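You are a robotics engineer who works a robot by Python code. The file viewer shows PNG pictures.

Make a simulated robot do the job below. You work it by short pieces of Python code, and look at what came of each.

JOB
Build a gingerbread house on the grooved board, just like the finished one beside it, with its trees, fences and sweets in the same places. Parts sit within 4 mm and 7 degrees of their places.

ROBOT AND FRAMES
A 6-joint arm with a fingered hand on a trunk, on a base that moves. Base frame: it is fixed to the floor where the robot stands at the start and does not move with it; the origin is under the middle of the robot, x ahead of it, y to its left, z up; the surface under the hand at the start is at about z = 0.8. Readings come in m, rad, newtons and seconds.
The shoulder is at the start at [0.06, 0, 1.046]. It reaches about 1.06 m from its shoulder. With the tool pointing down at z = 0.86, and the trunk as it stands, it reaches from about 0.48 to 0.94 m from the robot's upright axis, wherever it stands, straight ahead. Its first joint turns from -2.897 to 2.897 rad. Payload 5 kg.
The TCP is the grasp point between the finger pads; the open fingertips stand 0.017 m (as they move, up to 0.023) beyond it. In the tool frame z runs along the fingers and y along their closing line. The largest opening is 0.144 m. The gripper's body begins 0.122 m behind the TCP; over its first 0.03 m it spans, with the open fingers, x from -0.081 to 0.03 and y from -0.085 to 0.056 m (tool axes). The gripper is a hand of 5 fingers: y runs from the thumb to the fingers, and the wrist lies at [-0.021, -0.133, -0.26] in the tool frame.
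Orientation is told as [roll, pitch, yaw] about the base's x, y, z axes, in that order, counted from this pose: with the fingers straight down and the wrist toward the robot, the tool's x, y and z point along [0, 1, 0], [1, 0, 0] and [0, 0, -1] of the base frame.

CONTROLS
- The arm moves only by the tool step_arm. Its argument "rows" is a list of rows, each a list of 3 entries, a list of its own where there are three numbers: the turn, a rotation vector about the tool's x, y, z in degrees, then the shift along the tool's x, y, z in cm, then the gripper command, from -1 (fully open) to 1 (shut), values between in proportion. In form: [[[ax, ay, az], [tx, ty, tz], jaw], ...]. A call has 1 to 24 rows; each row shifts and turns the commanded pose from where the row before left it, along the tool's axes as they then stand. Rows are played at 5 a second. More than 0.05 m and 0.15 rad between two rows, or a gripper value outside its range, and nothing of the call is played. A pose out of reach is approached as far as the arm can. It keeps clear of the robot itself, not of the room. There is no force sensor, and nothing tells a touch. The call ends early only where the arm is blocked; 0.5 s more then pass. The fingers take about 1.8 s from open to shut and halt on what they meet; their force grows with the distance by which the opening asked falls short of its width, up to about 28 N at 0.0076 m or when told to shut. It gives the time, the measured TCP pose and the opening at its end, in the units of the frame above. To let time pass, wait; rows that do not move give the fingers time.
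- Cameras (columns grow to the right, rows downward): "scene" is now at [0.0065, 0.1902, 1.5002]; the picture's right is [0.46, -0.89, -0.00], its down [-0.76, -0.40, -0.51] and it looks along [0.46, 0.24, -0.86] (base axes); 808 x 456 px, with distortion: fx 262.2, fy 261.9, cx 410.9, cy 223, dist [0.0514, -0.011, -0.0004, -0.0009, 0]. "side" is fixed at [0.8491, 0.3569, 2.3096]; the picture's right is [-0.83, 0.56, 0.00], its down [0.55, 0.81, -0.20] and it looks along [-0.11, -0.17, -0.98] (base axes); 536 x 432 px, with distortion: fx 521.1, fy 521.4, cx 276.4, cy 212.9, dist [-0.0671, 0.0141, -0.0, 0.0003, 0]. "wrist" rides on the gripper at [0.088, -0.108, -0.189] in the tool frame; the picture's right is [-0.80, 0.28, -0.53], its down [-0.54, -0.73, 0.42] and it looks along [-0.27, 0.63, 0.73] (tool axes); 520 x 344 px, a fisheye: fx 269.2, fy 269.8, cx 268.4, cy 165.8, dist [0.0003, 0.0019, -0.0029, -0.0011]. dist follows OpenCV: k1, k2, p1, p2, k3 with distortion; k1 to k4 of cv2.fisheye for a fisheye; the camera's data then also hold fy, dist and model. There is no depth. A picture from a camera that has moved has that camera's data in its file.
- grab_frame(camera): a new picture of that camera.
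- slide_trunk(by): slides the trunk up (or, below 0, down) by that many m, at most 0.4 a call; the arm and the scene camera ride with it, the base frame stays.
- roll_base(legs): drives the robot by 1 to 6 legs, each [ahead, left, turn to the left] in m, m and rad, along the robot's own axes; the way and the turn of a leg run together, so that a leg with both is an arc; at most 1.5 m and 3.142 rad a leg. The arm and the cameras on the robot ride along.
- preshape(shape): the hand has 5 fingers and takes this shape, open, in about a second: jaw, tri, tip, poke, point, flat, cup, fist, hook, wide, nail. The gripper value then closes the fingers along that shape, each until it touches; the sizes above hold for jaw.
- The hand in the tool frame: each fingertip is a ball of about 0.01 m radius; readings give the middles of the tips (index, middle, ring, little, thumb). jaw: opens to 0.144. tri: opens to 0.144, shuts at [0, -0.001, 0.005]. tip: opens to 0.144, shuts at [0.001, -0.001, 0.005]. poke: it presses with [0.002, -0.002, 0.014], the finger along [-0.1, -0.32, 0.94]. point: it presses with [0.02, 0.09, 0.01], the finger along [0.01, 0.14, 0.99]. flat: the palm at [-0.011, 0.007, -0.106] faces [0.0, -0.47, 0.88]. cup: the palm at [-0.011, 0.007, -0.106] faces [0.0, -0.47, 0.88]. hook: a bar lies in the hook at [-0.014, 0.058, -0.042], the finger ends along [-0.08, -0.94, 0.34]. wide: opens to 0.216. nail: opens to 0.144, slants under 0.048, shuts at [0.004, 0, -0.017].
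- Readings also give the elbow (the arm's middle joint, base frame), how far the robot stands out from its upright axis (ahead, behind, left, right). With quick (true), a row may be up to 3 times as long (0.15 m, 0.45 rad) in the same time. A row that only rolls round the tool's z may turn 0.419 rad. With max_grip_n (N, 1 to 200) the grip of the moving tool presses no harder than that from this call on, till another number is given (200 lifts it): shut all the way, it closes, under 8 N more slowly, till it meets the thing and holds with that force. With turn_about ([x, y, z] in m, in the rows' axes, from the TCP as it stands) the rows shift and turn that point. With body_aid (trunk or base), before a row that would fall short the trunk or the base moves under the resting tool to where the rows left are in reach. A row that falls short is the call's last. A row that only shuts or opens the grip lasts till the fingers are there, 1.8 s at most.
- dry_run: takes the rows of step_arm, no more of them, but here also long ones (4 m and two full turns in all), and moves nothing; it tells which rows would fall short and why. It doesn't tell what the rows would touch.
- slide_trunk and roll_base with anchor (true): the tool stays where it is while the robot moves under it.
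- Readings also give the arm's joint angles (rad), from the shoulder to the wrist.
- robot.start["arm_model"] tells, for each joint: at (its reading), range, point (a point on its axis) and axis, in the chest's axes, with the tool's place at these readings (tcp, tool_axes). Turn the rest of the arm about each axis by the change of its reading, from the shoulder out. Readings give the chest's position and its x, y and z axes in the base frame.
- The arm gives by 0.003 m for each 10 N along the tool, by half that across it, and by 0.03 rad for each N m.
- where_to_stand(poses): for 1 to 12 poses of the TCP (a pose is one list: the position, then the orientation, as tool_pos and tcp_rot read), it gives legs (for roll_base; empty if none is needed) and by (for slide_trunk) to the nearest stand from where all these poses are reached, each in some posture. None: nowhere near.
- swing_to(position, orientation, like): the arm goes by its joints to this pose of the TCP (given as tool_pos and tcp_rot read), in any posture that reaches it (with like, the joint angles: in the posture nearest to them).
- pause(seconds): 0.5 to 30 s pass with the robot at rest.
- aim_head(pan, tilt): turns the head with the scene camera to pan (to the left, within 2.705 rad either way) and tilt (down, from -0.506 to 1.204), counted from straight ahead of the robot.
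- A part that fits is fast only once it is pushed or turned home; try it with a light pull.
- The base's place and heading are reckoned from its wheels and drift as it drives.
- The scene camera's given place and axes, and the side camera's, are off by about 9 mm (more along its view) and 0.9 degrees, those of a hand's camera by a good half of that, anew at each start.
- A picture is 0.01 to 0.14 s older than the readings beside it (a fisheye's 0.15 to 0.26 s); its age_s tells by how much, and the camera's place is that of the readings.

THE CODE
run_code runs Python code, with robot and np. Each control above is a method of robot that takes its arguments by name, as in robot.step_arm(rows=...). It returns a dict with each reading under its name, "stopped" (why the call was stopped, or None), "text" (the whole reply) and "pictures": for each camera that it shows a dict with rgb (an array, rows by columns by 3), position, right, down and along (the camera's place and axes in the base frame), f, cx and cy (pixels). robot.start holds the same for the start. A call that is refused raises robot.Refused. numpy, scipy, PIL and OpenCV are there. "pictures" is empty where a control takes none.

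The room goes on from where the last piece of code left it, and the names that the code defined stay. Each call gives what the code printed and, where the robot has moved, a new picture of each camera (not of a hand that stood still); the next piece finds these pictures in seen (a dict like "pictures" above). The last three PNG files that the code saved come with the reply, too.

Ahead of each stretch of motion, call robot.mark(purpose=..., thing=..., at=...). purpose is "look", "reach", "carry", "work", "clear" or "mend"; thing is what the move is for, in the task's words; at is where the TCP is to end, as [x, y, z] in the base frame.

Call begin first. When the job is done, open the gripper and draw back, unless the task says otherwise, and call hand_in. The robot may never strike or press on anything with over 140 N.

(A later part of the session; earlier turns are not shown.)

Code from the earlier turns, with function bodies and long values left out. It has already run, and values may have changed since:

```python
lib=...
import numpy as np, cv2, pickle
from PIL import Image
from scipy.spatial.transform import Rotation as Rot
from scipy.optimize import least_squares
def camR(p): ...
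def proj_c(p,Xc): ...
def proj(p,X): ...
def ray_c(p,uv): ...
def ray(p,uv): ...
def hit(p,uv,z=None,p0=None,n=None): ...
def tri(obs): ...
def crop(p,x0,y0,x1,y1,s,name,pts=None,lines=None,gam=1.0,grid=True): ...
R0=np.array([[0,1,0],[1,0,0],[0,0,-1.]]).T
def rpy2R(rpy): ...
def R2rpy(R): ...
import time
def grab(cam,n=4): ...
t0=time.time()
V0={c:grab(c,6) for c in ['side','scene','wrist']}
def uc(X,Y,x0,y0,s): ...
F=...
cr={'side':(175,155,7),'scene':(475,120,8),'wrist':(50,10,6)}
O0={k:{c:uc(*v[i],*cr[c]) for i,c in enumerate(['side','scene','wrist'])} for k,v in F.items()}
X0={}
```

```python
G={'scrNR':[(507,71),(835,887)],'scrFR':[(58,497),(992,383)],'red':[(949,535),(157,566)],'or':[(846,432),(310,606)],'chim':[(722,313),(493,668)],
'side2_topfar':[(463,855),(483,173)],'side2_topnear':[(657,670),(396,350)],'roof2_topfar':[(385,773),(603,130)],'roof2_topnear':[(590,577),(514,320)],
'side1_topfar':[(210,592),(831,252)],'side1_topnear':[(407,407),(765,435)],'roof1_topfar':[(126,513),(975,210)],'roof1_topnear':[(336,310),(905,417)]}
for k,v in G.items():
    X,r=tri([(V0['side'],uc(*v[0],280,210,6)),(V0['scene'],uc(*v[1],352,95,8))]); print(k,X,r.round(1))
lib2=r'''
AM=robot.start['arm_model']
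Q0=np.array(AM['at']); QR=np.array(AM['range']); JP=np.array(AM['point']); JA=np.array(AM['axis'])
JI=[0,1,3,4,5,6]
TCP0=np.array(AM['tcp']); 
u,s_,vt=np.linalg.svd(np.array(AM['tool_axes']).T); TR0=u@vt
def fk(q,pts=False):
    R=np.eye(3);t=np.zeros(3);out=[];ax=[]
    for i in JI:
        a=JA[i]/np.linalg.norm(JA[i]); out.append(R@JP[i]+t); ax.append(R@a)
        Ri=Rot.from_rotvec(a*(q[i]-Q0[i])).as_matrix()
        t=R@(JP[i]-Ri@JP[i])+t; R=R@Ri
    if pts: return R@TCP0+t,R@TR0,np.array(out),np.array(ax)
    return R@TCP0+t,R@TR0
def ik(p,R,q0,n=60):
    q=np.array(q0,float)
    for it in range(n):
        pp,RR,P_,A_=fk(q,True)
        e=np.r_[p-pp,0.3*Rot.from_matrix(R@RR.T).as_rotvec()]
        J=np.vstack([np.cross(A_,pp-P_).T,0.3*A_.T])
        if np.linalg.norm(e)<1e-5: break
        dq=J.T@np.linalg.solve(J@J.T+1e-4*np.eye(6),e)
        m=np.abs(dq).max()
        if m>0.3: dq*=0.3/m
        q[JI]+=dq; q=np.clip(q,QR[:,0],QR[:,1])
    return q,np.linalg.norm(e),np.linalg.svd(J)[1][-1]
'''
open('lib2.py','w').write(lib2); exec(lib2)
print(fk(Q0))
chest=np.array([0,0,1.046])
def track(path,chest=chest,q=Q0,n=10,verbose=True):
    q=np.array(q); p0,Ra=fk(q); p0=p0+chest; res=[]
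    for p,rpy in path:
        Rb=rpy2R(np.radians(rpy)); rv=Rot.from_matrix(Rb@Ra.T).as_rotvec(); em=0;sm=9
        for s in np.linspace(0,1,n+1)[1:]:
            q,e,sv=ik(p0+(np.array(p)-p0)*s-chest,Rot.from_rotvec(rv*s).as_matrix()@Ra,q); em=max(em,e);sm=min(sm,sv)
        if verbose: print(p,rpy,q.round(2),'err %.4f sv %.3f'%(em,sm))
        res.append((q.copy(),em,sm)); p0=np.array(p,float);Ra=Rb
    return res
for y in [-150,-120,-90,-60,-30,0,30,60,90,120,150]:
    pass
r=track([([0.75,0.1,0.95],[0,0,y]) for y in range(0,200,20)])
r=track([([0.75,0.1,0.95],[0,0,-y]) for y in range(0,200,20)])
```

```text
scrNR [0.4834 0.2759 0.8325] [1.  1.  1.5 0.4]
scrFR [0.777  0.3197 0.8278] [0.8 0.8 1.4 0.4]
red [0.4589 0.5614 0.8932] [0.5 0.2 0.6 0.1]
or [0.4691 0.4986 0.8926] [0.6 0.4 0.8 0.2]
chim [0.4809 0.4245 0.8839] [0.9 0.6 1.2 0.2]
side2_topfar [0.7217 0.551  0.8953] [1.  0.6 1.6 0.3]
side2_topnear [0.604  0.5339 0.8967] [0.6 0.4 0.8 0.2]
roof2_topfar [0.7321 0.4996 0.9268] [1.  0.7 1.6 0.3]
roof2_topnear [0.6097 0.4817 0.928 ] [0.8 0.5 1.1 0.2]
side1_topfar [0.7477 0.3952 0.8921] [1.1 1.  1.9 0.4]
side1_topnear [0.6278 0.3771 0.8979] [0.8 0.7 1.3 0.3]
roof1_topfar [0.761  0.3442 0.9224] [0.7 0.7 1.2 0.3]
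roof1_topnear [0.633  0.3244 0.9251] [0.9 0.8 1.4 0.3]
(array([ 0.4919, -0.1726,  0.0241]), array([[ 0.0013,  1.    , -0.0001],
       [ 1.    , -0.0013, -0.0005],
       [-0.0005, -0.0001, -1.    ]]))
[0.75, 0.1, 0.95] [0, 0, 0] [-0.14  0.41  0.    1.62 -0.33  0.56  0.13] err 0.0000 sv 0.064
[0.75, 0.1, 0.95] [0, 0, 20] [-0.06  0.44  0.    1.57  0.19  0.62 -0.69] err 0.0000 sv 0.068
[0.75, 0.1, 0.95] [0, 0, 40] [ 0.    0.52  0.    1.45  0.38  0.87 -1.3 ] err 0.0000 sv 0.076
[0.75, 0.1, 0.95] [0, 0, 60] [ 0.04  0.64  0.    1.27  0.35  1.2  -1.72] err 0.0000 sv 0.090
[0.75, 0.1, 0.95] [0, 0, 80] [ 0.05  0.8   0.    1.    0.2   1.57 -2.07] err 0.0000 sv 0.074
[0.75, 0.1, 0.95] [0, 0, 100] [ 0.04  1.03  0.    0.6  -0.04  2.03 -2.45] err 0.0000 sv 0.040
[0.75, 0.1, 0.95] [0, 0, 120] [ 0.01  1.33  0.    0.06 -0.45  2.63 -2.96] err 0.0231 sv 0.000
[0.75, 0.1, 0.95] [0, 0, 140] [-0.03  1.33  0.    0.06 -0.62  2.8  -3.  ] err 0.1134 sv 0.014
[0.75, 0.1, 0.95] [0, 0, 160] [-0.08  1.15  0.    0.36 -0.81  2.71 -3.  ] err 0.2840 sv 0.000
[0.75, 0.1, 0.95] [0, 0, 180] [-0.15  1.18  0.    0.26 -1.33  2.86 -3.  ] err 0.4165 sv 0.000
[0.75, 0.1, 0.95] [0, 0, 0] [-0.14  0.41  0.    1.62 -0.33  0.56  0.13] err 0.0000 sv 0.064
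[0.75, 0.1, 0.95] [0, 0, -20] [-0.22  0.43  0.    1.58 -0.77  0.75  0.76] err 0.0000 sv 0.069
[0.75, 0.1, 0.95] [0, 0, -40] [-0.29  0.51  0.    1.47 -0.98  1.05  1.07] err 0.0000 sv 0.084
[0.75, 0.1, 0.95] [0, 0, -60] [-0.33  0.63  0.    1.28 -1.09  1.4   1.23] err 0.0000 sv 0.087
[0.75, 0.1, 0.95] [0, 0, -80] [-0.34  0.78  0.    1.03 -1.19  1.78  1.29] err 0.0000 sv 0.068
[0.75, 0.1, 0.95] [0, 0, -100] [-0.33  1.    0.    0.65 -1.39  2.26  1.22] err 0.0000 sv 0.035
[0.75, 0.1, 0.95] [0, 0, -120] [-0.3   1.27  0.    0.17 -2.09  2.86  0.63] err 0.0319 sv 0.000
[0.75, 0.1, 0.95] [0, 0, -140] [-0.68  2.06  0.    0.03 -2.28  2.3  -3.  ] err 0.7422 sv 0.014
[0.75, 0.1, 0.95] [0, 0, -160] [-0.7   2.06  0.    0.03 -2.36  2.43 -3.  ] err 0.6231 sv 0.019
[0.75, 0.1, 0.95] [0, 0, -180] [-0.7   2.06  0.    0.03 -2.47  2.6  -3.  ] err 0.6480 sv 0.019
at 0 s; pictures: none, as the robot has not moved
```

```python
S=V0['side']
print('model corners',hit(S,[uc(*q,115,55,8) for q in [(118,448),(392,948),(1086,572),(808,92)]],z=0.826))
print('gum',hit(S,[[117,165.4],[127.6,185.2]],z=0.815))
for ch in [1.046,1.15]:
  print('chest',ch)
  for r_ in [0.45,0.5,0.55,0.6,0.65,0.7,0.75,0.8,0.85,0.9]:
    out=[]
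    for z in [0.86,1.05]:
      lim=[]
      for sg in [-1,1]:
        q=track([([r_,0,z],[0,0,0])],chest=np.array([0,0,ch]),verbose=False)[0][0]; last=None; ok0=[]
        for y in range(0,200,5):
            q,e,sv=ik(np.array([r_,0,z-ch]),rpy2R([0,0,np.radians(sg*y)]),q)
            if e<1e-3 and sv>0.02: ok0.append(sg*y)
            elif ok0: break
        lim.append((ok0[0],ok0[-1]) if ok0 else None)
      out.append(lim)
    print(r_,out)
crop(V0['scene'],590,135,808,300,5,'a.png',gam=0.8)
crop(V0['side'],215,0,365,110,7,'b.png',gam=0.8)
```

```text
model corners [[ 0.8691 -0.4094  0.826 ]
 [ 0.8863 -0.181   0.826 ]
 [ 0.5925 -0.1577  0.826 ]
 [ 0.5718 -0.3832  0.826 ]]
gum [[ 0.9901 -0.2853  0.815 ]
 [ 0.9952 -0.2143  0.815 ]]
chest 1.046
0.45 [[(-45, -195), (25, 115)], [(0, -195), (0, 115)]]
0.5 [[(-15, -195), (10, 120)], [(0, -195), (0, 115)]]
0.55 [[(-15, -195), (10, 120)], [(0, -170), (0, 115)]]
0.6 [[(-10, -195), (5, 120)], [(0, -145), (0, 115)]]
0.65 [[(0, -195), (0, 120)], [(0, -135), (0, 110)]]
0.7 [[(0, -150), (0, 115)], [(0, -120), (0, 105)]]
0.75 [[(0, -120), (0, 105)], [(0, -100), (0, 85)]]
0.8 [[(0, -100), (0, 80)], [(0, -80), (0, 65)]]
0.85 [[(0, -80), (0, 60)], [(0, -60), (0, 40)]]
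0.9 [[(0, -55), (0, 40)], [(0, -30), (0, 10)]]
chest 1.15
0.45 [[(-85, -105), (30, 115)], [(0, -195), (0, 115)]]
0.5 [[(-70, -105), (5, 115)], [(0, -195), (0, 115)]]
0.55 [[(-55, -100), (5, 120)], [(0, -195), (0, 115)]]
0.6 [[(-35, -100), (5, 120)], [(0, -195), (0, 115)]]
0.65 [[(-20, -95), (15, 120)], [(0, -165), (0, 115)]]
0.7 [[(-15, -90), (15, 120)], [(0, -135), (0, 115)]]
0.75 [[(-15, -125), (10, 105)], [(0, -115), (0, 100)]]
0.8 [[(0, -100), (0, 85)], [(0, -95), (0, 75)]]
0.85 [[(0, -80), (0, 60)], [(0, -75), (0, 55)]]
0.9 [[(0, -60), (0, 40)], [(0, -50), (0, 30)]]
at 0 s; pictures: a.png, b.png
```

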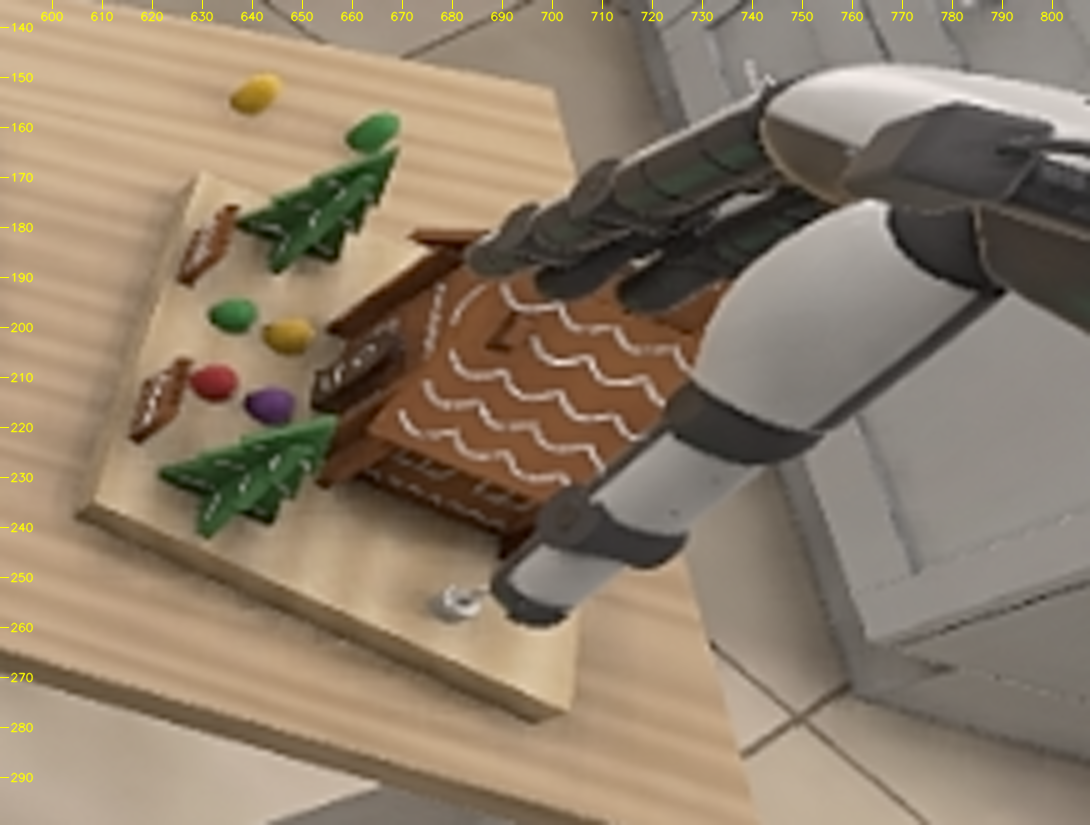

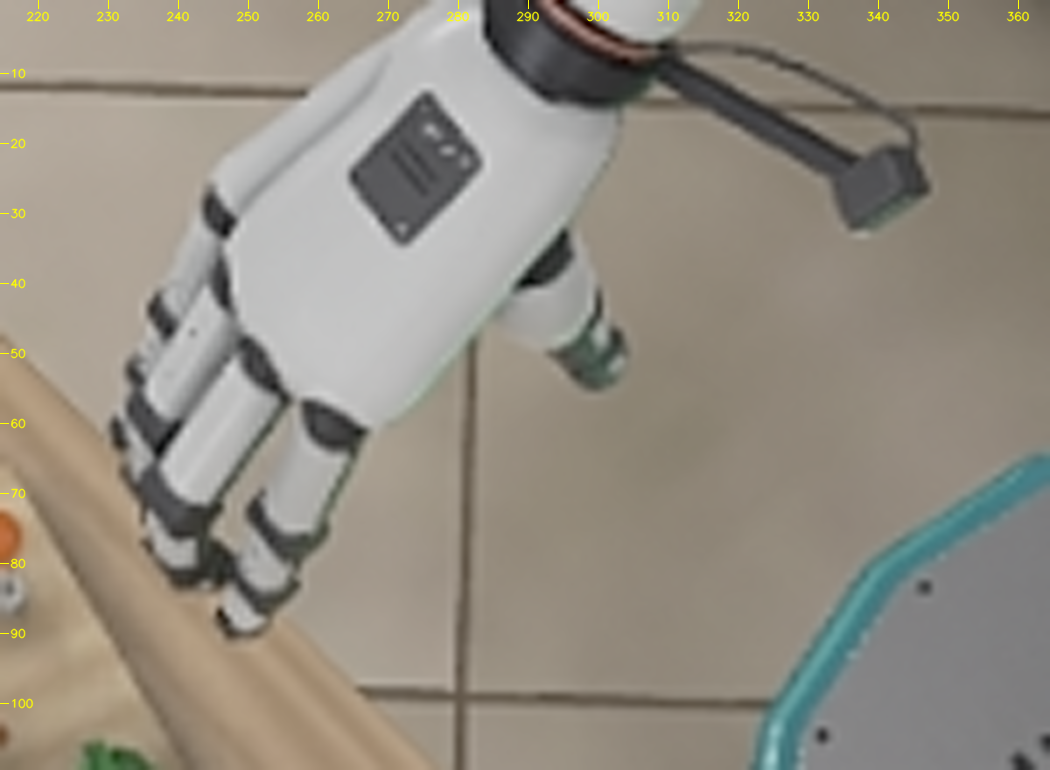

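```python
print('table corners side',hit(S,[[68,158],[207,41],[463,299]],z=0.805))
def tiltR(yaw,tx=0,ty=0):
    return rpy2R([0,0,np.radians(yaw)])@Rot.from_euler('xy',np.radians([tx,ty])).as_matrix()
poses={'gG':([0.99,-0.285,0.82],-20),'gGup':([0.95,-0.25,0.98],-20),'gP':([0.538,0.048,0.82],-70),'gP+':([0.538,0.048,0.82],60),'fenceL':([0.669,0.155,0.85],6.7),'fenceR':([0.685,0.018,0.85],6.7),'fenceLup':([0.669,0.155,0.92],6.7),
'back':([0.858,0.106,1.0],6.7),'sideR':([0.82,0.045,0.97],96.7),'sideL':([0.807,0.157,0.97],-83.3),'sideL+':([0.807,0.157,0.97],96.7),'g2':([0.655,0.594,1.05],98.7),'g1-':([0.68,0.438,1.08],-81.3),'g2-':([0.655,0.594,1.05],-81.3),
's1-':([0.688,0.386,1.0],-81.3),'t1':([0.57,0.315,0.88],98.7),'chim':([0.48,0.425,0.87],98.7),'chimTop':([0.815,0.1,1.03],96.7),'treeR':([0.733,-0.02,0.95],96.7)}
def solve(p,yaw,base,ch,tx=0,ty=0):
    d=np.array(p)-[base[0],base[1],ch]; az=np.degrees(np.arctan2(d[1],d[0]))
    q=np.array([-np.radians(az),0.4,0,1.6,-0.2,0.6,0.]); 
    d0=np.array([0.72*np.cos(np.radians(az)),0.72*np.sin(np.radians(az)),0])
    q,e,sv=ik(d0,tiltR(az),q)
    for s in np.linspace(0,1,9): q,e,sv=ik(d0*(1-0.1*s),tiltR(az+(yaw-az)*s,tx*s,ty*s),q)
    for s in np.linspace(0,1,5): q,e,sv=ik(d0*0.9+(d-d0*0.9)*s,tiltR(yaw,tx,ty),q)
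    return q,e,sv
for base,ch in [((0.14,0.10),1.046),((0.14,0.10),0.96),((0.12,0.10),0.96),((0.12,0.05),0.98),((0.10,0.15),0.98)]:
    print(base,ch,' '.join('%s:%s'%(k,('%.3f'%r[2] if r[1]<1e-3 else 'X%.3f'%r[1])) for k,(p,y) in poses.items() for r in [solve(p,y,base,ch)]))
```

```text
table corners side [[ 1.1038 -0.3959  0.805 ]
 [ 0.543  -0.4829  0.805 ]
 [ 0.3752  0.6154  0.805 ]]
(0.14, 0.1) 1.046 gG:0.044 gGup:0.064 gP:X0.030 gP+:0.117 fenceL:0.008 fenceR:0.035 fenceLup:0.033 back:0.078 sideR:0.073 sideL:0.095 sideL+:0.089 g2:0.089 g1-:0.051 g2-:X0.627 s1-:0.083 t1:0.128 chim:0.098 chimTop:0.072 treeR:0.096
(0.14, 0.1) 0.96 gG:0.032 gGup:0.040 gP:0.113 gP+:0.123 fenceL:0.038 fenceR:0.055 fenceLup:0.058 back:0.100 sideR:0.054 sideL:0.084 sideL+:0.076 g2:0.074 g1-:X0.961 g2-:X0.705 s1-:0.065 t1:0.133 chim:0.113 chimTop:0.047 treeR:0.085
(0.12, 0.1) 0.96 gG:X0.008 gGup:0.000 gP:0.116 gP+:0.126 fenceL:0.039 fenceR:0.055 fenceLup:0.059 back:0.099 sideR:0.038 sideL:0.078 sideL+:0.066 g2:0.066 g1-:X0.955 g2-:X0.706 s1-:0.060 t1:0.132 chim:0.116 chimTop:0.026 treeR:0.078
(0.12, 0.05) 0.98 gG:0.042 gGup:0.051 gP:0.123 gP+:0.115 fenceL:0.033 fenceR:0.042 fenceLup:0.054 back:0.098 sideR:0.056 sideL:0.074 sideL+:0.073 g2:0.053 g1-:X0.710 g2-:X0.684 s1-:0.048 t1:0.129 chim:0.107 chimTop:0.047 treeR:0.090
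(0.1, 0.15) 0.98 gG:X0.043 gGup:X0.029 gP:0.102 gP+:0.134 fenceL:0.037 fenceR:0.059 fenceLup:0.058 back:0.095 sideR:X0.009 sideL:0.080 sideL+:0.053 g2:0.076 g1-:0.033 g2-:X0.675 s1-:0.074 t1:0.131 chim:0.122 chimTop:X0.012 treeR:0.062
at 0 s; pictures: none, as the robot has not moved
```

```python
robot.mark(purpose="reach",thing="sweets, rack and grooved board",at=[0.633,-0.073,1.07])
r=robot.roll_base(legs=[[0.14,0.10,0]])
print(r['text'])
r=robot.preshape(shape='tri')
print(r['text'])
```

```text
t: 1.7
tool_pos: [0.6323, -0.075, 1.0697]
tcp_rot: [0.0, 0.002, -0.007]
width: 0.1436
shape: jaw
fingertips: [[0.0089, 0.0809, 0.0052], [-0.0162, 0.082, 0.0064], [-0.0386, 0.083, -0.0001], [-0.0614, 0.0793, -0.0256], [0.0, -0.0826, 0.0028]]
joint angles: [0.574, -0.253, 0.0, 2.084, 0.222, 0.937, -1.063]
elbow: [0.1584, 0.1287, 1.4001]
trunk travel left (down, up): [-0.455, 0.135]
robot x, y, heading: [0.1407, 0.1, -0.01]
stands out: [0.6, 0.319, 0.319, 0.319]
chest position: [0.141, 0.0993, 1.0459]
chest axes: [[1.0, -0.0054, -0.0004], [0.0054, 1.0, -0.0001], [0.0004, 0.0001, 1.0]]
head pan, tilt: [0.478, 1.03]
t: 2.6
tool_pos: [0.6322, -0.0749, 1.0699]
tcp_rot: [-0.002, 0.0, -0.007]
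width: 0.1423
shape: tri
fingertips: [[0.0123, 0.0812, 0.0046], [-0.0131, 0.0815, 0.0053], [-0.0357, -0.0109, -0.0717], [-0.0521, -0.0124, -0.0805], [0.0, -0.0826, 0.0028]]
joint angles: [0.574, -0.253, 0.0, 2.086, 0.222, 0.935, -1.061]
elbow: [0.1568, 0.1262, 1.3974]
trunk travel left (down, up): [-0.455, 0.135]
robot x, y, heading: [0.1408, 0.1001, -0.01]
stands out: [0.6, 0.319, 0.319, 0.319]
chest position: [0.141, 0.0993, 1.0459]
chest axes: [[1.0, -0.0054, -0.0003], [0.0054, 1.0, -0.0001], [0.0003, 0.0001, 1.0]]
head pan, tilt: [0.478, 1.03]
at 3 s; pictures: scene, wrist, side
```

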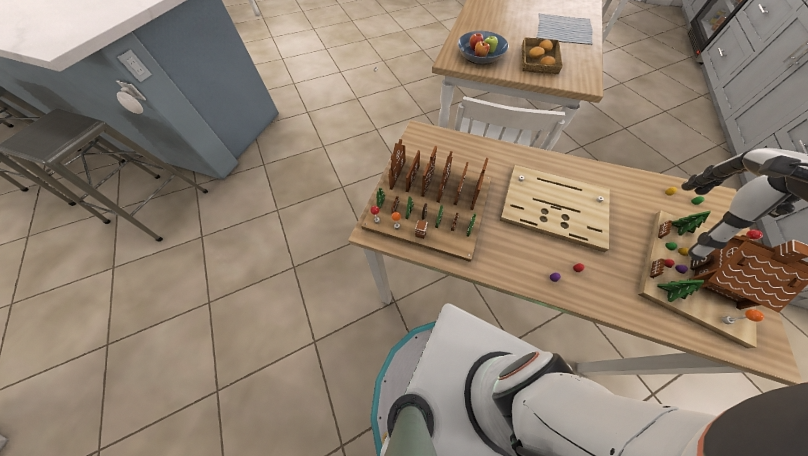

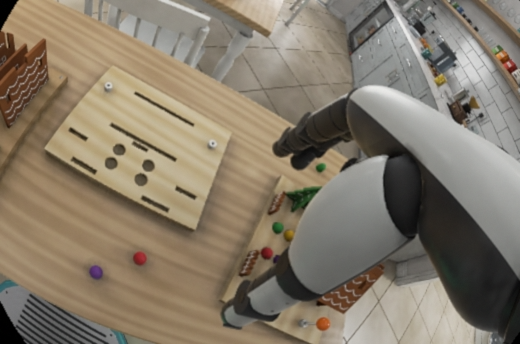

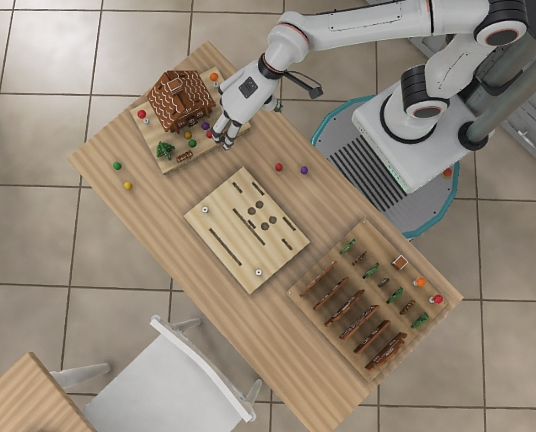

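```python
VIEWS={}
last=r
def snap(name,cams=('wrist',),n=4):
    out={}
    for c in cams:
        rs=[robot.grab_frame(camera=c) for i in range(n if c=='wrist' else min(n,2))]
        p=dict(rs[-1]['pictures'][c]); ims=[x['pictures'][c]['rgb'].astype(np.float32) for x in rs]
        p['rgb']=np.mean(ims,0); p['rd']={k:v for k,v in last.items() if k!='pictures'}
        VIEWS[name+'_'+c]=p; out[c]=p
    pickle.dump(out,open('view_%s.pkl'%name,'wb'))
    return out
for c in V0:
    V0[c]['rd']={k:v for k,v in robot.start.items() if k!='pictures'}; VIEWS['v0_'+c]=V0[c]
V1=snap('v1',('wrist','scene','side'))
for p in (V0['wrist'],V1['wrist']):
    Rt=rpy2R(p['rd']['tcp_rot']); print(Rt.T@(p['position']-p['rd']['tool_pos']),(Rt.T@camR(p)).T.ravel())
crop(V1['scene'],360,130,500,265,8,'a.png',gam=0.8)
crop(V1['scene'],630,170,808,350,6,'b.png',gam=0.8)
crop(V1['wrist'],0,20,250,250,4,'c.png',gam=0.8)
```

```text
[ 0.0882 -0.1076 -0.1895] [-0.7954  0.2841 -0.5354 -0.5428 -0.7269  0.4207 -0.2697  0.6252  0.7324]
[ 0.0872 -0.1074 -0.1886] [-0.797   0.2837 -0.5332 -0.5419 -0.7259  0.4236 -0.2669  0.6265  0.7323]
at 3 s; pictures: a.png, b.png, c.png
```

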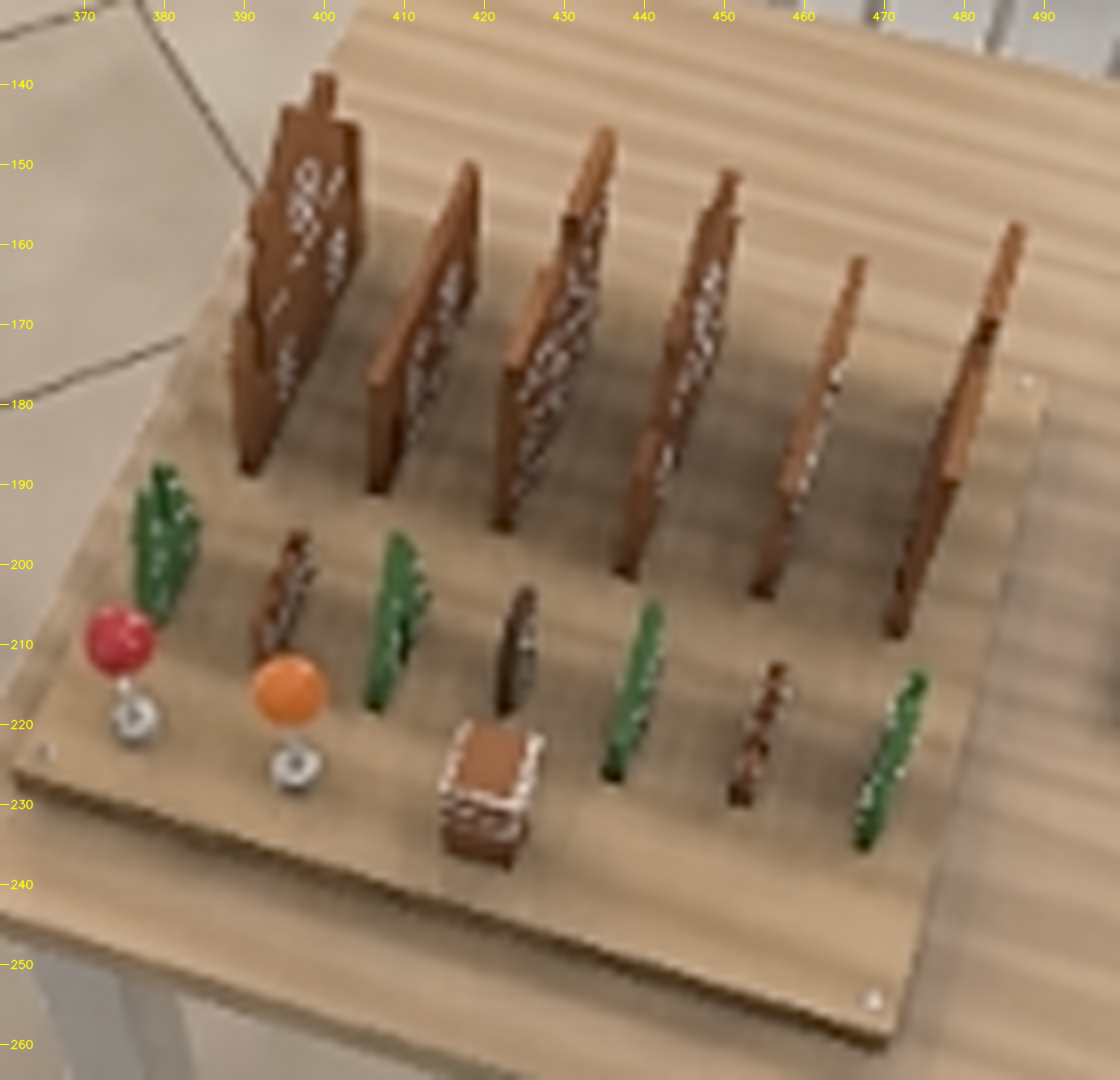

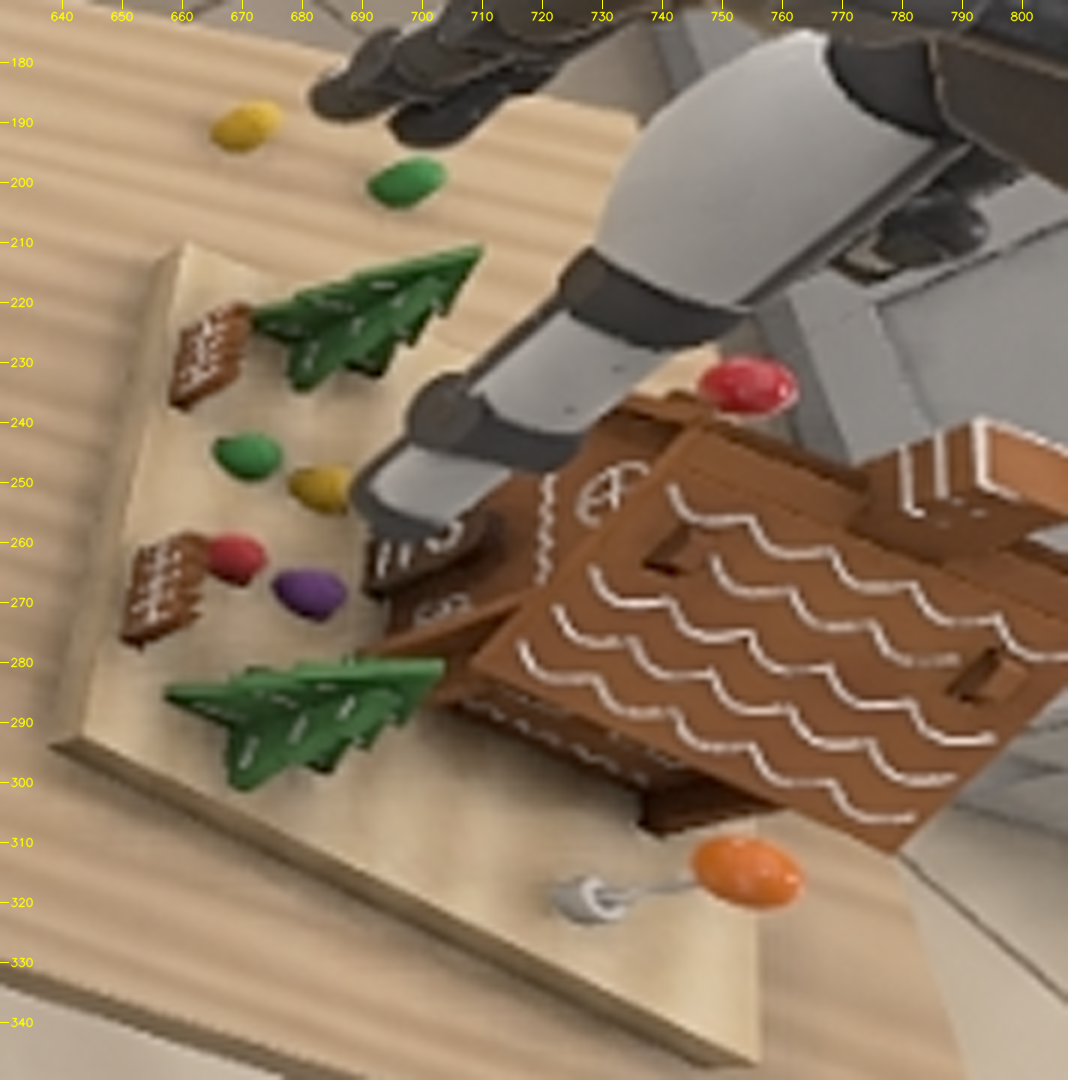

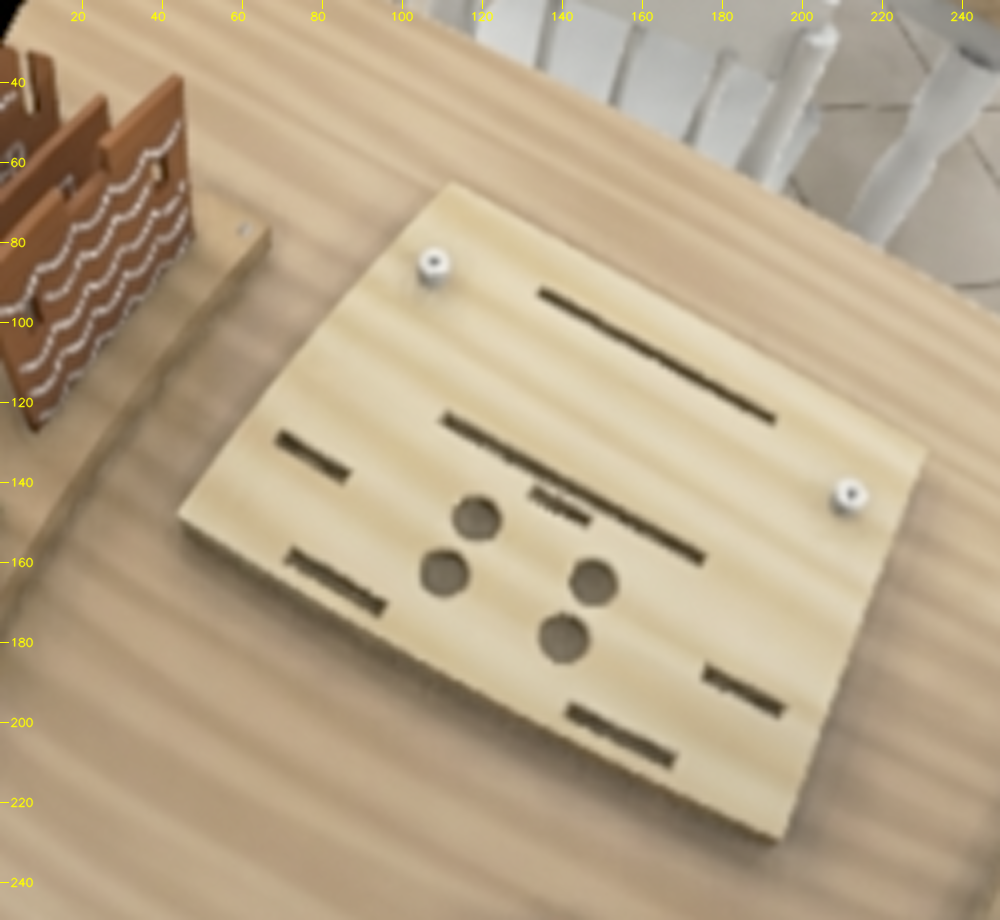

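```python
lib3=r'''
from scipy.spatial.transform import Slerp
def tiltR(yaw,tx=0,ty=0):
    return rpy2R([0,0,np.radians(yaw)])@Rot.from_euler('xy',np.radians([tx,ty])).as_matrix()
def w2j(w): return float(np.clip(1-2*w/0.144,-1,1))
def plan(wps,T=0.5):
    # wps: dicts p,R,j,v(m/s),w(rad/s),t(min time)
    ts=[0.];Ps=[CMD['p']];Rs=[CMD['R']];Js=[CMD['j']]
    for w in wps:
        p=np.array(w.get('p',Ps[-1]),float);R=w.get('R',Rs[-1]);j=w.get('j',Js[-1])
        d=np.linalg.norm(p-Ps[-1]);a=Rot.from_matrix(R@Rs[-1].T).magnitude()
        dt=max(d/w.get('v',0.22),a/w.get('w',0.68),abs(j-Js[-1])*0.9,w.get('t',0.02))
        ts.append(ts[-1]+dt);Ps.append(p);Rs.append(R);Js.append(j)
    ts=np.array(ts);Ps=np.array(Ps);sl=Slerp(ts,Rot.from_matrix(Rs))
    n=max(1,int(np.ceil((ts[-1]+T)/0.2-1e-6)));out=[]
    for k in range(1,n+1):
        t=k/n*(ts[-1]+T); tt=np.clip(t-np.linspace(0,T,21),0,ts[-1])
        p=np.array([np.interp(tt,ts,Ps[:,i]).mean() for i in range(3)])
        out.append((p,sl(tt).mean().as_matrix(),float(np.interp(tt,ts,Js).mean())))
    return out
def torows(seq):
    p,R=CMD['p'],CMD['R'];rows=[]
    for p2,R2,j in seq:
        rows.append([[float(x) for x in np.degrees(Rot.from_matrix(R.T@R2).as_rotvec())],[float(x) for x in 100*R.T@(p2-p)],float(np.clip(j,-1,1))]);p,R=p2,R2
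    return rows
def check(seq):
    ch=np.array(last['chest position']);Rc=np.array(last['chest axes']).T;q=np.array(last['joint angles']);em=0;sm=9;dq=0
    for p,R,j in seq:
        q2,e,sv=ik(Rc.T@(p-ch),Rc.T@R,q);dq=max(dq,np.abs(q2-q).max());q=q2;em=max(em,e);sm=min(sm,sv)
    return dict(n=len(seq),err=round(em,4),sv=round(sm,3),dq=round(dq,2),q=q.round(2))
def status(r):
    p=np.array(r['tool_pos']);R=rpy2R(r['tcp_rot'])
    print('t',r['t'],'pos',p,'rpy',np.degrees(r['tcp_rot']).round(2),'w',r['width'],'| meas-cmd mm',(1000*(p-CMD['p'])).round(1),'deg',np.degrees(Rot.from_matrix(R@CMD['R'].T).as_rotvec()).round(2),'stop',r['stopped'],'chest z',r['chest position'][2])
LOG=[]
def play(seq,**kw):
    global last
    i=0;nc=int(np.ceil(len(seq)/24));sz=int(np.ceil(len(seq)/nc))
    while i<len(seq):
        s=seq[i:i+sz];r=robot.step_arm(rows=torows(s),**kw);last=r;i+=sz
        CMD.update(p=s[-1][0],R=s[-1][1],j=s[-1][2]);LOG.append((dict(CMD),{k:v for k,v in r.items() if k!='pictures'}))
        if r['stopped'] or 'short' in r['text']: print('!!',r['text']);break
    status(r);return r
def go(*wps,T=0.5,dry=False,**kw):
    seq=plan(wps,T);c=check(seq)
    if dry: print(c);return seq
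    if c['err']>0.002: raise Exception('IK '+str(c))
    return play(seq,**kw)
def grip(j,n=1,**kw):
    return play([(CMD['p'],CMD['R'],j)]*n,**kw)
'''
open('lib3.py','w').write(lib3); exec(lib3)
CMD=dict(p=np.array([0.6323,-0.075,1.0698]),R=rpy2R([0,0,-0.006]),j=-1.0)
# red gumdrop from v1 views
for c,uv in [('wrist',(139.5,258)),('scene',(578.5,267.5))]:
    print(hit(V1[c],uv,z=0.813))
s=go(dict(p=[0.60,-0.005,0.93],R=tiltR(60),j=w2j(0.045)),dry=True)
print(robot.dry_run(rows=torows(s))['text'])
s=go(dict(p=[0.60,-0.005,0.93],R=tiltR(60),j=w2j(0.045)),dict(p=[0.597,-0.003,0.82],R=tiltR(75)),dry=True)
print(robot.dry_run(rows=torows(s))['text'])
```

```text
[[ 0.5971 -0.0046  0.813 ]]
[[0.5968 0.0066 0.813 ]]
{'n': 11, 'err': np.float64(0.0), 'sv': np.float64(0.092), 'dq': np.float64(0.18), 'q': array([ 0.57,  0.07,  0.  ,  2.12,  0.36,  1.32, -2.38])}
every row is in reach
fingertips at the last pose, as now bent (base frame): [[0.628, 0.071, 0.925], [0.651, 0.059, 0.924], [0.624, -0.033, 1.002], [0.637, -0.042, 1.011], [0.557, -0.077, 0.928]]
{'n': 13, 'err': np.float64(0.0), 'sv': np.float64(0.092), 'dq': np.float64(0.19), 'q': array([ 0.55,  0.34,  0.  ,  2.1 ,  0.38,  1.24, -2.69])}
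every row is in reach
fingertips at the last pose, as now bent (base frame): [[0.605, 0.078, 0.815], [0.629, 0.072, 0.814], [0.627, -0.023, 0.892], [0.642, -0.029, 0.901], [0.574, -0.084, 0.817]]
at 3 s; pictures: scene, wrist, side
```

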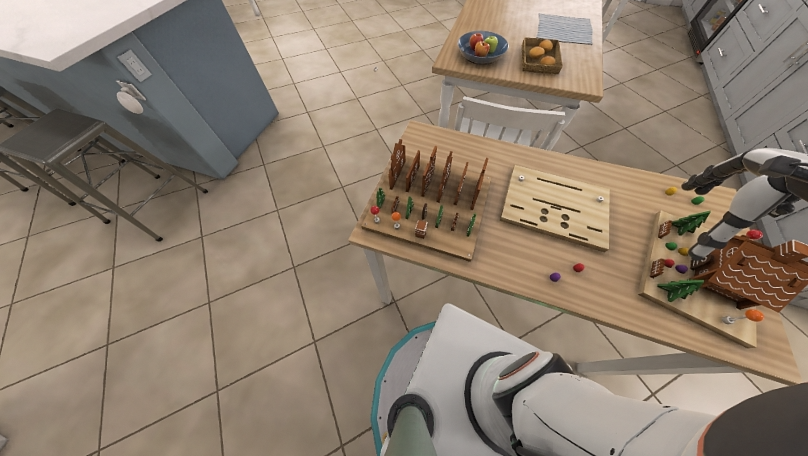

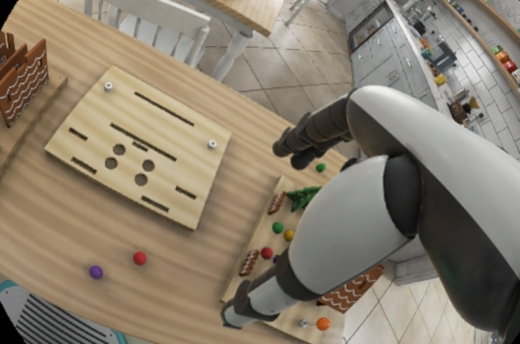

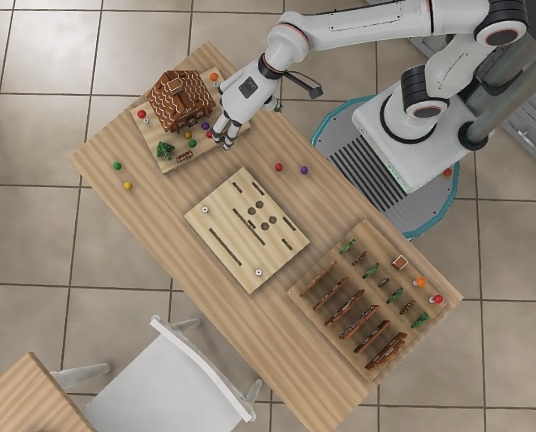

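```python
robot.mark(purpose="reach",thing="red sweet",at=[0.597,-0.003,0.82])
r=go(dict(p=[0.612,-0.03,0.97],R=tiltR(30),j=w2j(0.07)))
print(r['text'],r['pictures'].keys())
V2=snap('v2')
r=go(dict(p=[0.598,-0.004,0.885],R=tiltR(70),j=w2j(0.042)))
print(r['text'])
V3=snap('v3',('wrist','scene','side'))
crop(V2['wrist'],0,0,520,344,2.5,'a.png')
crop(V3['wrist'],0,0,520,344,2.5,'b.png')
```

```text
t 4.7 pos [ 0.61   -0.0306  0.9701] rpy [-0.23  0.11 29.91] w 0.0664 | meas-cmd mm [-2.  -0.6  0.1] deg [-0.26 -0.02 -0.09] stop None chest z 1.0459
t: 4.7
tool_pos: [0.61, -0.0306, 0.9701]
tcp_rot: [-0.004, 0.002, 0.522]
width: 0.0664
shape: tri
fingertips: [[0.0121, 0.0432, 0.0049], [-0.0124, 0.0428, 0.0047], [-0.0355, -0.0095, -0.0796], [-0.0523, -0.011, -0.0895], [0.0, -0.0415, 0.0034]]
joint angles: [0.606, -0.117, 0.0, 2.211, 0.483, 1.049, -1.859]
elbow: [0.1967, 0.1006, 1.4027]
joints allow a turn about the tool's z of: [0.524, -1.222]
trunk travel left (down, up): [-0.455, 0.135]
robot x, y, heading: [0.1408, 0.1001, -0.01]
stands out: [0.564, 0.319, 0.319, 0.319]
chest position: [0.1411, 0.0993, 1.0459]
chest axes: [[1.0, -0.0054, -0.0004], [0.0054, 1.0, 0.0], [0.0004, 0.0, 1.0]]
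head pan, tilt: [0.478, 1.03] dict_keys([])
t 7.4 pos [ 0.5964 -0.0048  0.8839] rpy [-0.11  0.11 69.84] w 0.0437 | meas-cmd mm [-1.6 -0.8 -1.1] deg [-0.15 -0.07 -0.16] stop None chest z 1.0459
t: 7.4
tool_pos: [0.5964, -0.0048, 0.8839]
tcp_rot: [-0.002, 0.002, 1.219]
width: 0.0437
shape: tri
fingertips: [[0.0122, 0.0309, 0.0059], [-0.0115, 0.0307, 0.0047], [-0.035, -0.0099, -0.079], [-0.0516, -0.0118, -0.0876], [-0.0001, -0.0329, 0.004]]
joint angles: [0.562, 0.187, 0.0, 2.101, 0.333, 1.328, -2.566]
elbow: [0.2879, 0.0433, 1.387]
joints allow a turn about the tool's z of: [1.222, -0.524]
trunk travel left (down, up): [-0.455, 0.135]
robot x, y, heading: [0.1408, 0.1001, -0.01]
stands out: [0.552, 0.319, 0.319, 0.319]
chest position: [0.1413, 0.0992, 1.0459]
chest axes: [[1.0, -0.0054, -0.0006], [0.0054, 1.0, 0.0001], [0.0006, -0.0001, 1.0]]
head pan, tilt: [0.478, 1.03]
at 7 s; pictures: scene, wrist, side, a.png, b.png
```

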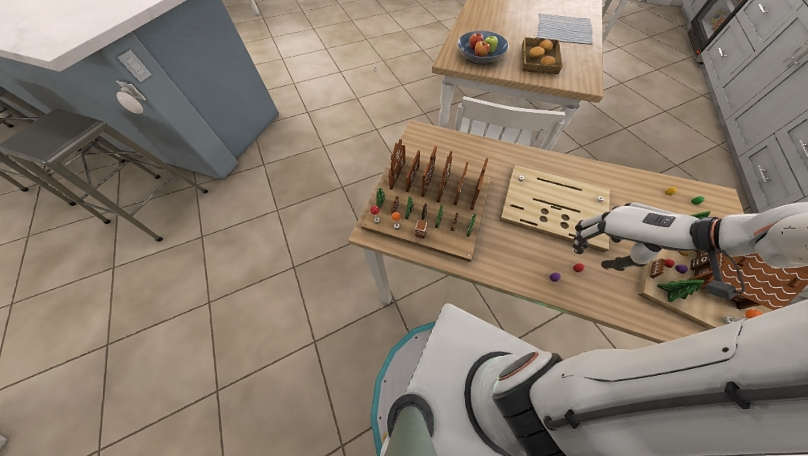

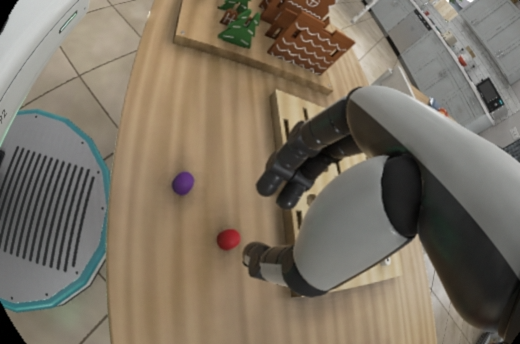

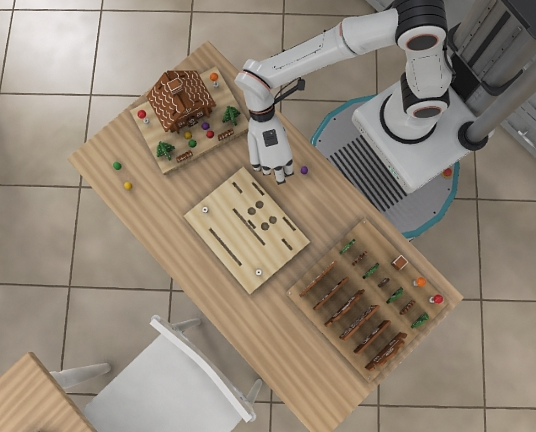

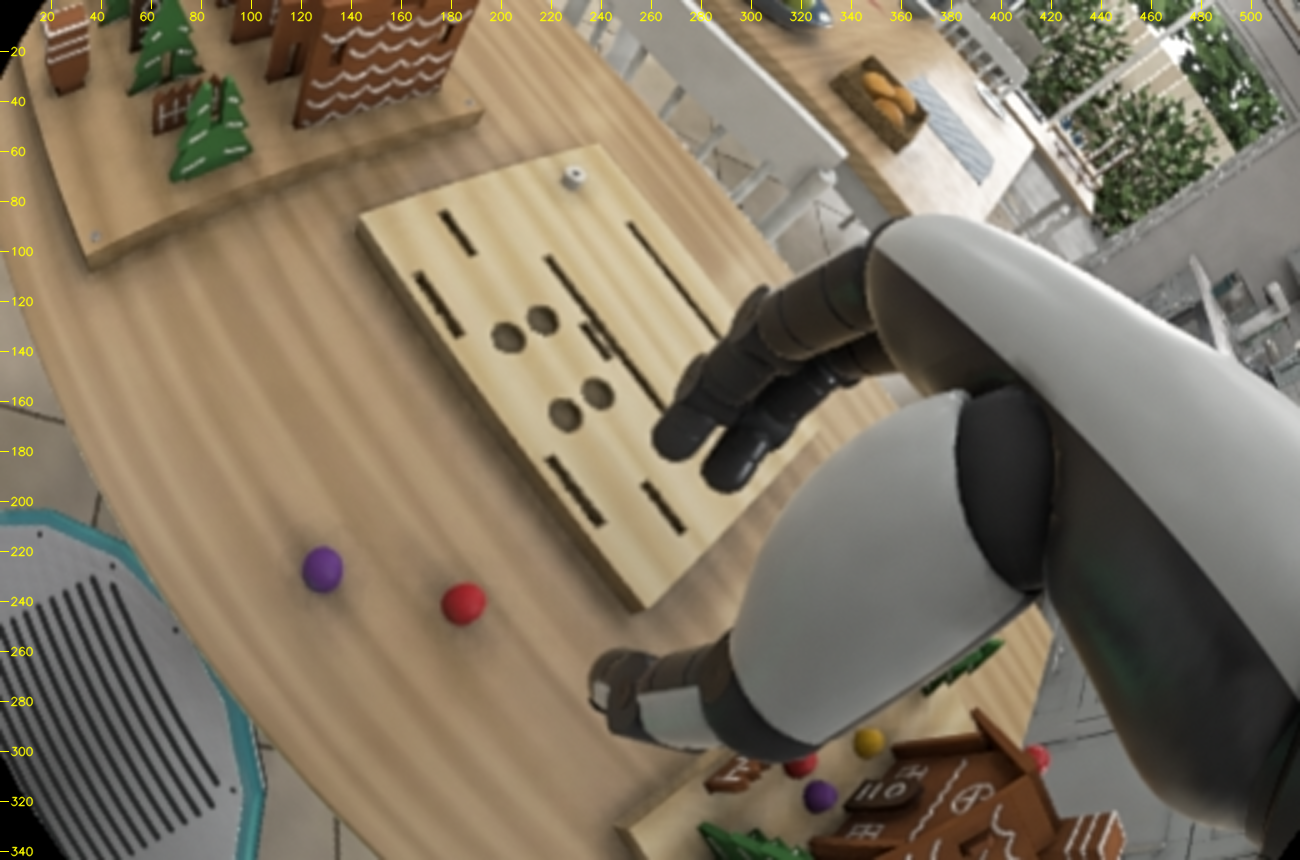

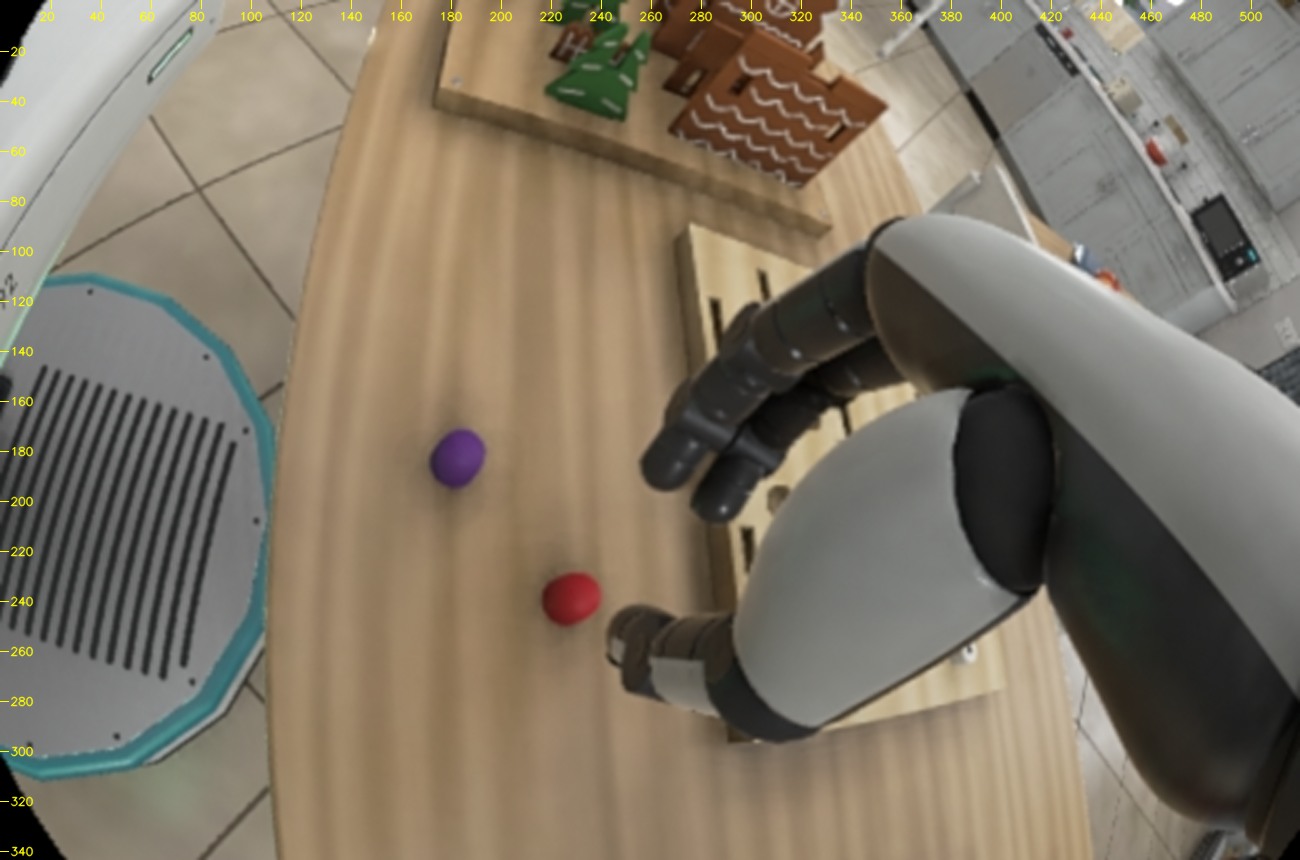

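```python
for p in (V0['wrist'],V1['wrist'],V2['wrist'],V3['wrist']):
    Rt=rpy2R(p['rd']['tcp_rot']); print(Rt.T@(p['position']-p['rd']['tool_pos']),(Rt.T@camR(p)).T.ravel())
crop(V3['wrist'],165,0,365,110,7,'a.png',gam=0.8)
crop(V2['wrist'],0,0,200,115,7,'b.png',gam=0.8)
crop(V3['wrist'],165,150,325,290,8,'c.png',gam=0.6)
```

```text
[ 0.0882 -0.1076 -0.1895] [-0.7954  0.2841 -0.5354 -0.5428 -0.7269  0.4207 -0.2697  0.6252  0.7324]
[ 0.0872 -0.1074 -0.1886] [-0.797   0.2837 -0.5332 -0.5419 -0.7259  0.4236 -0.2669  0.6265  0.7323]
[ 0.0872 -0.1061 -0.1885] [-0.7981  0.2814 -0.5328 -0.5394 -0.7276  0.4239 -0.2684  0.6257  0.7325]
[ 0.0871 -0.1071 -0.1895] [-0.7961  0.2856 -0.5335 -0.5437 -0.7247  0.4234 -0.2656  0.6271  0.7322]
at 7 s; pictures: a.png, b.png, c.png
```

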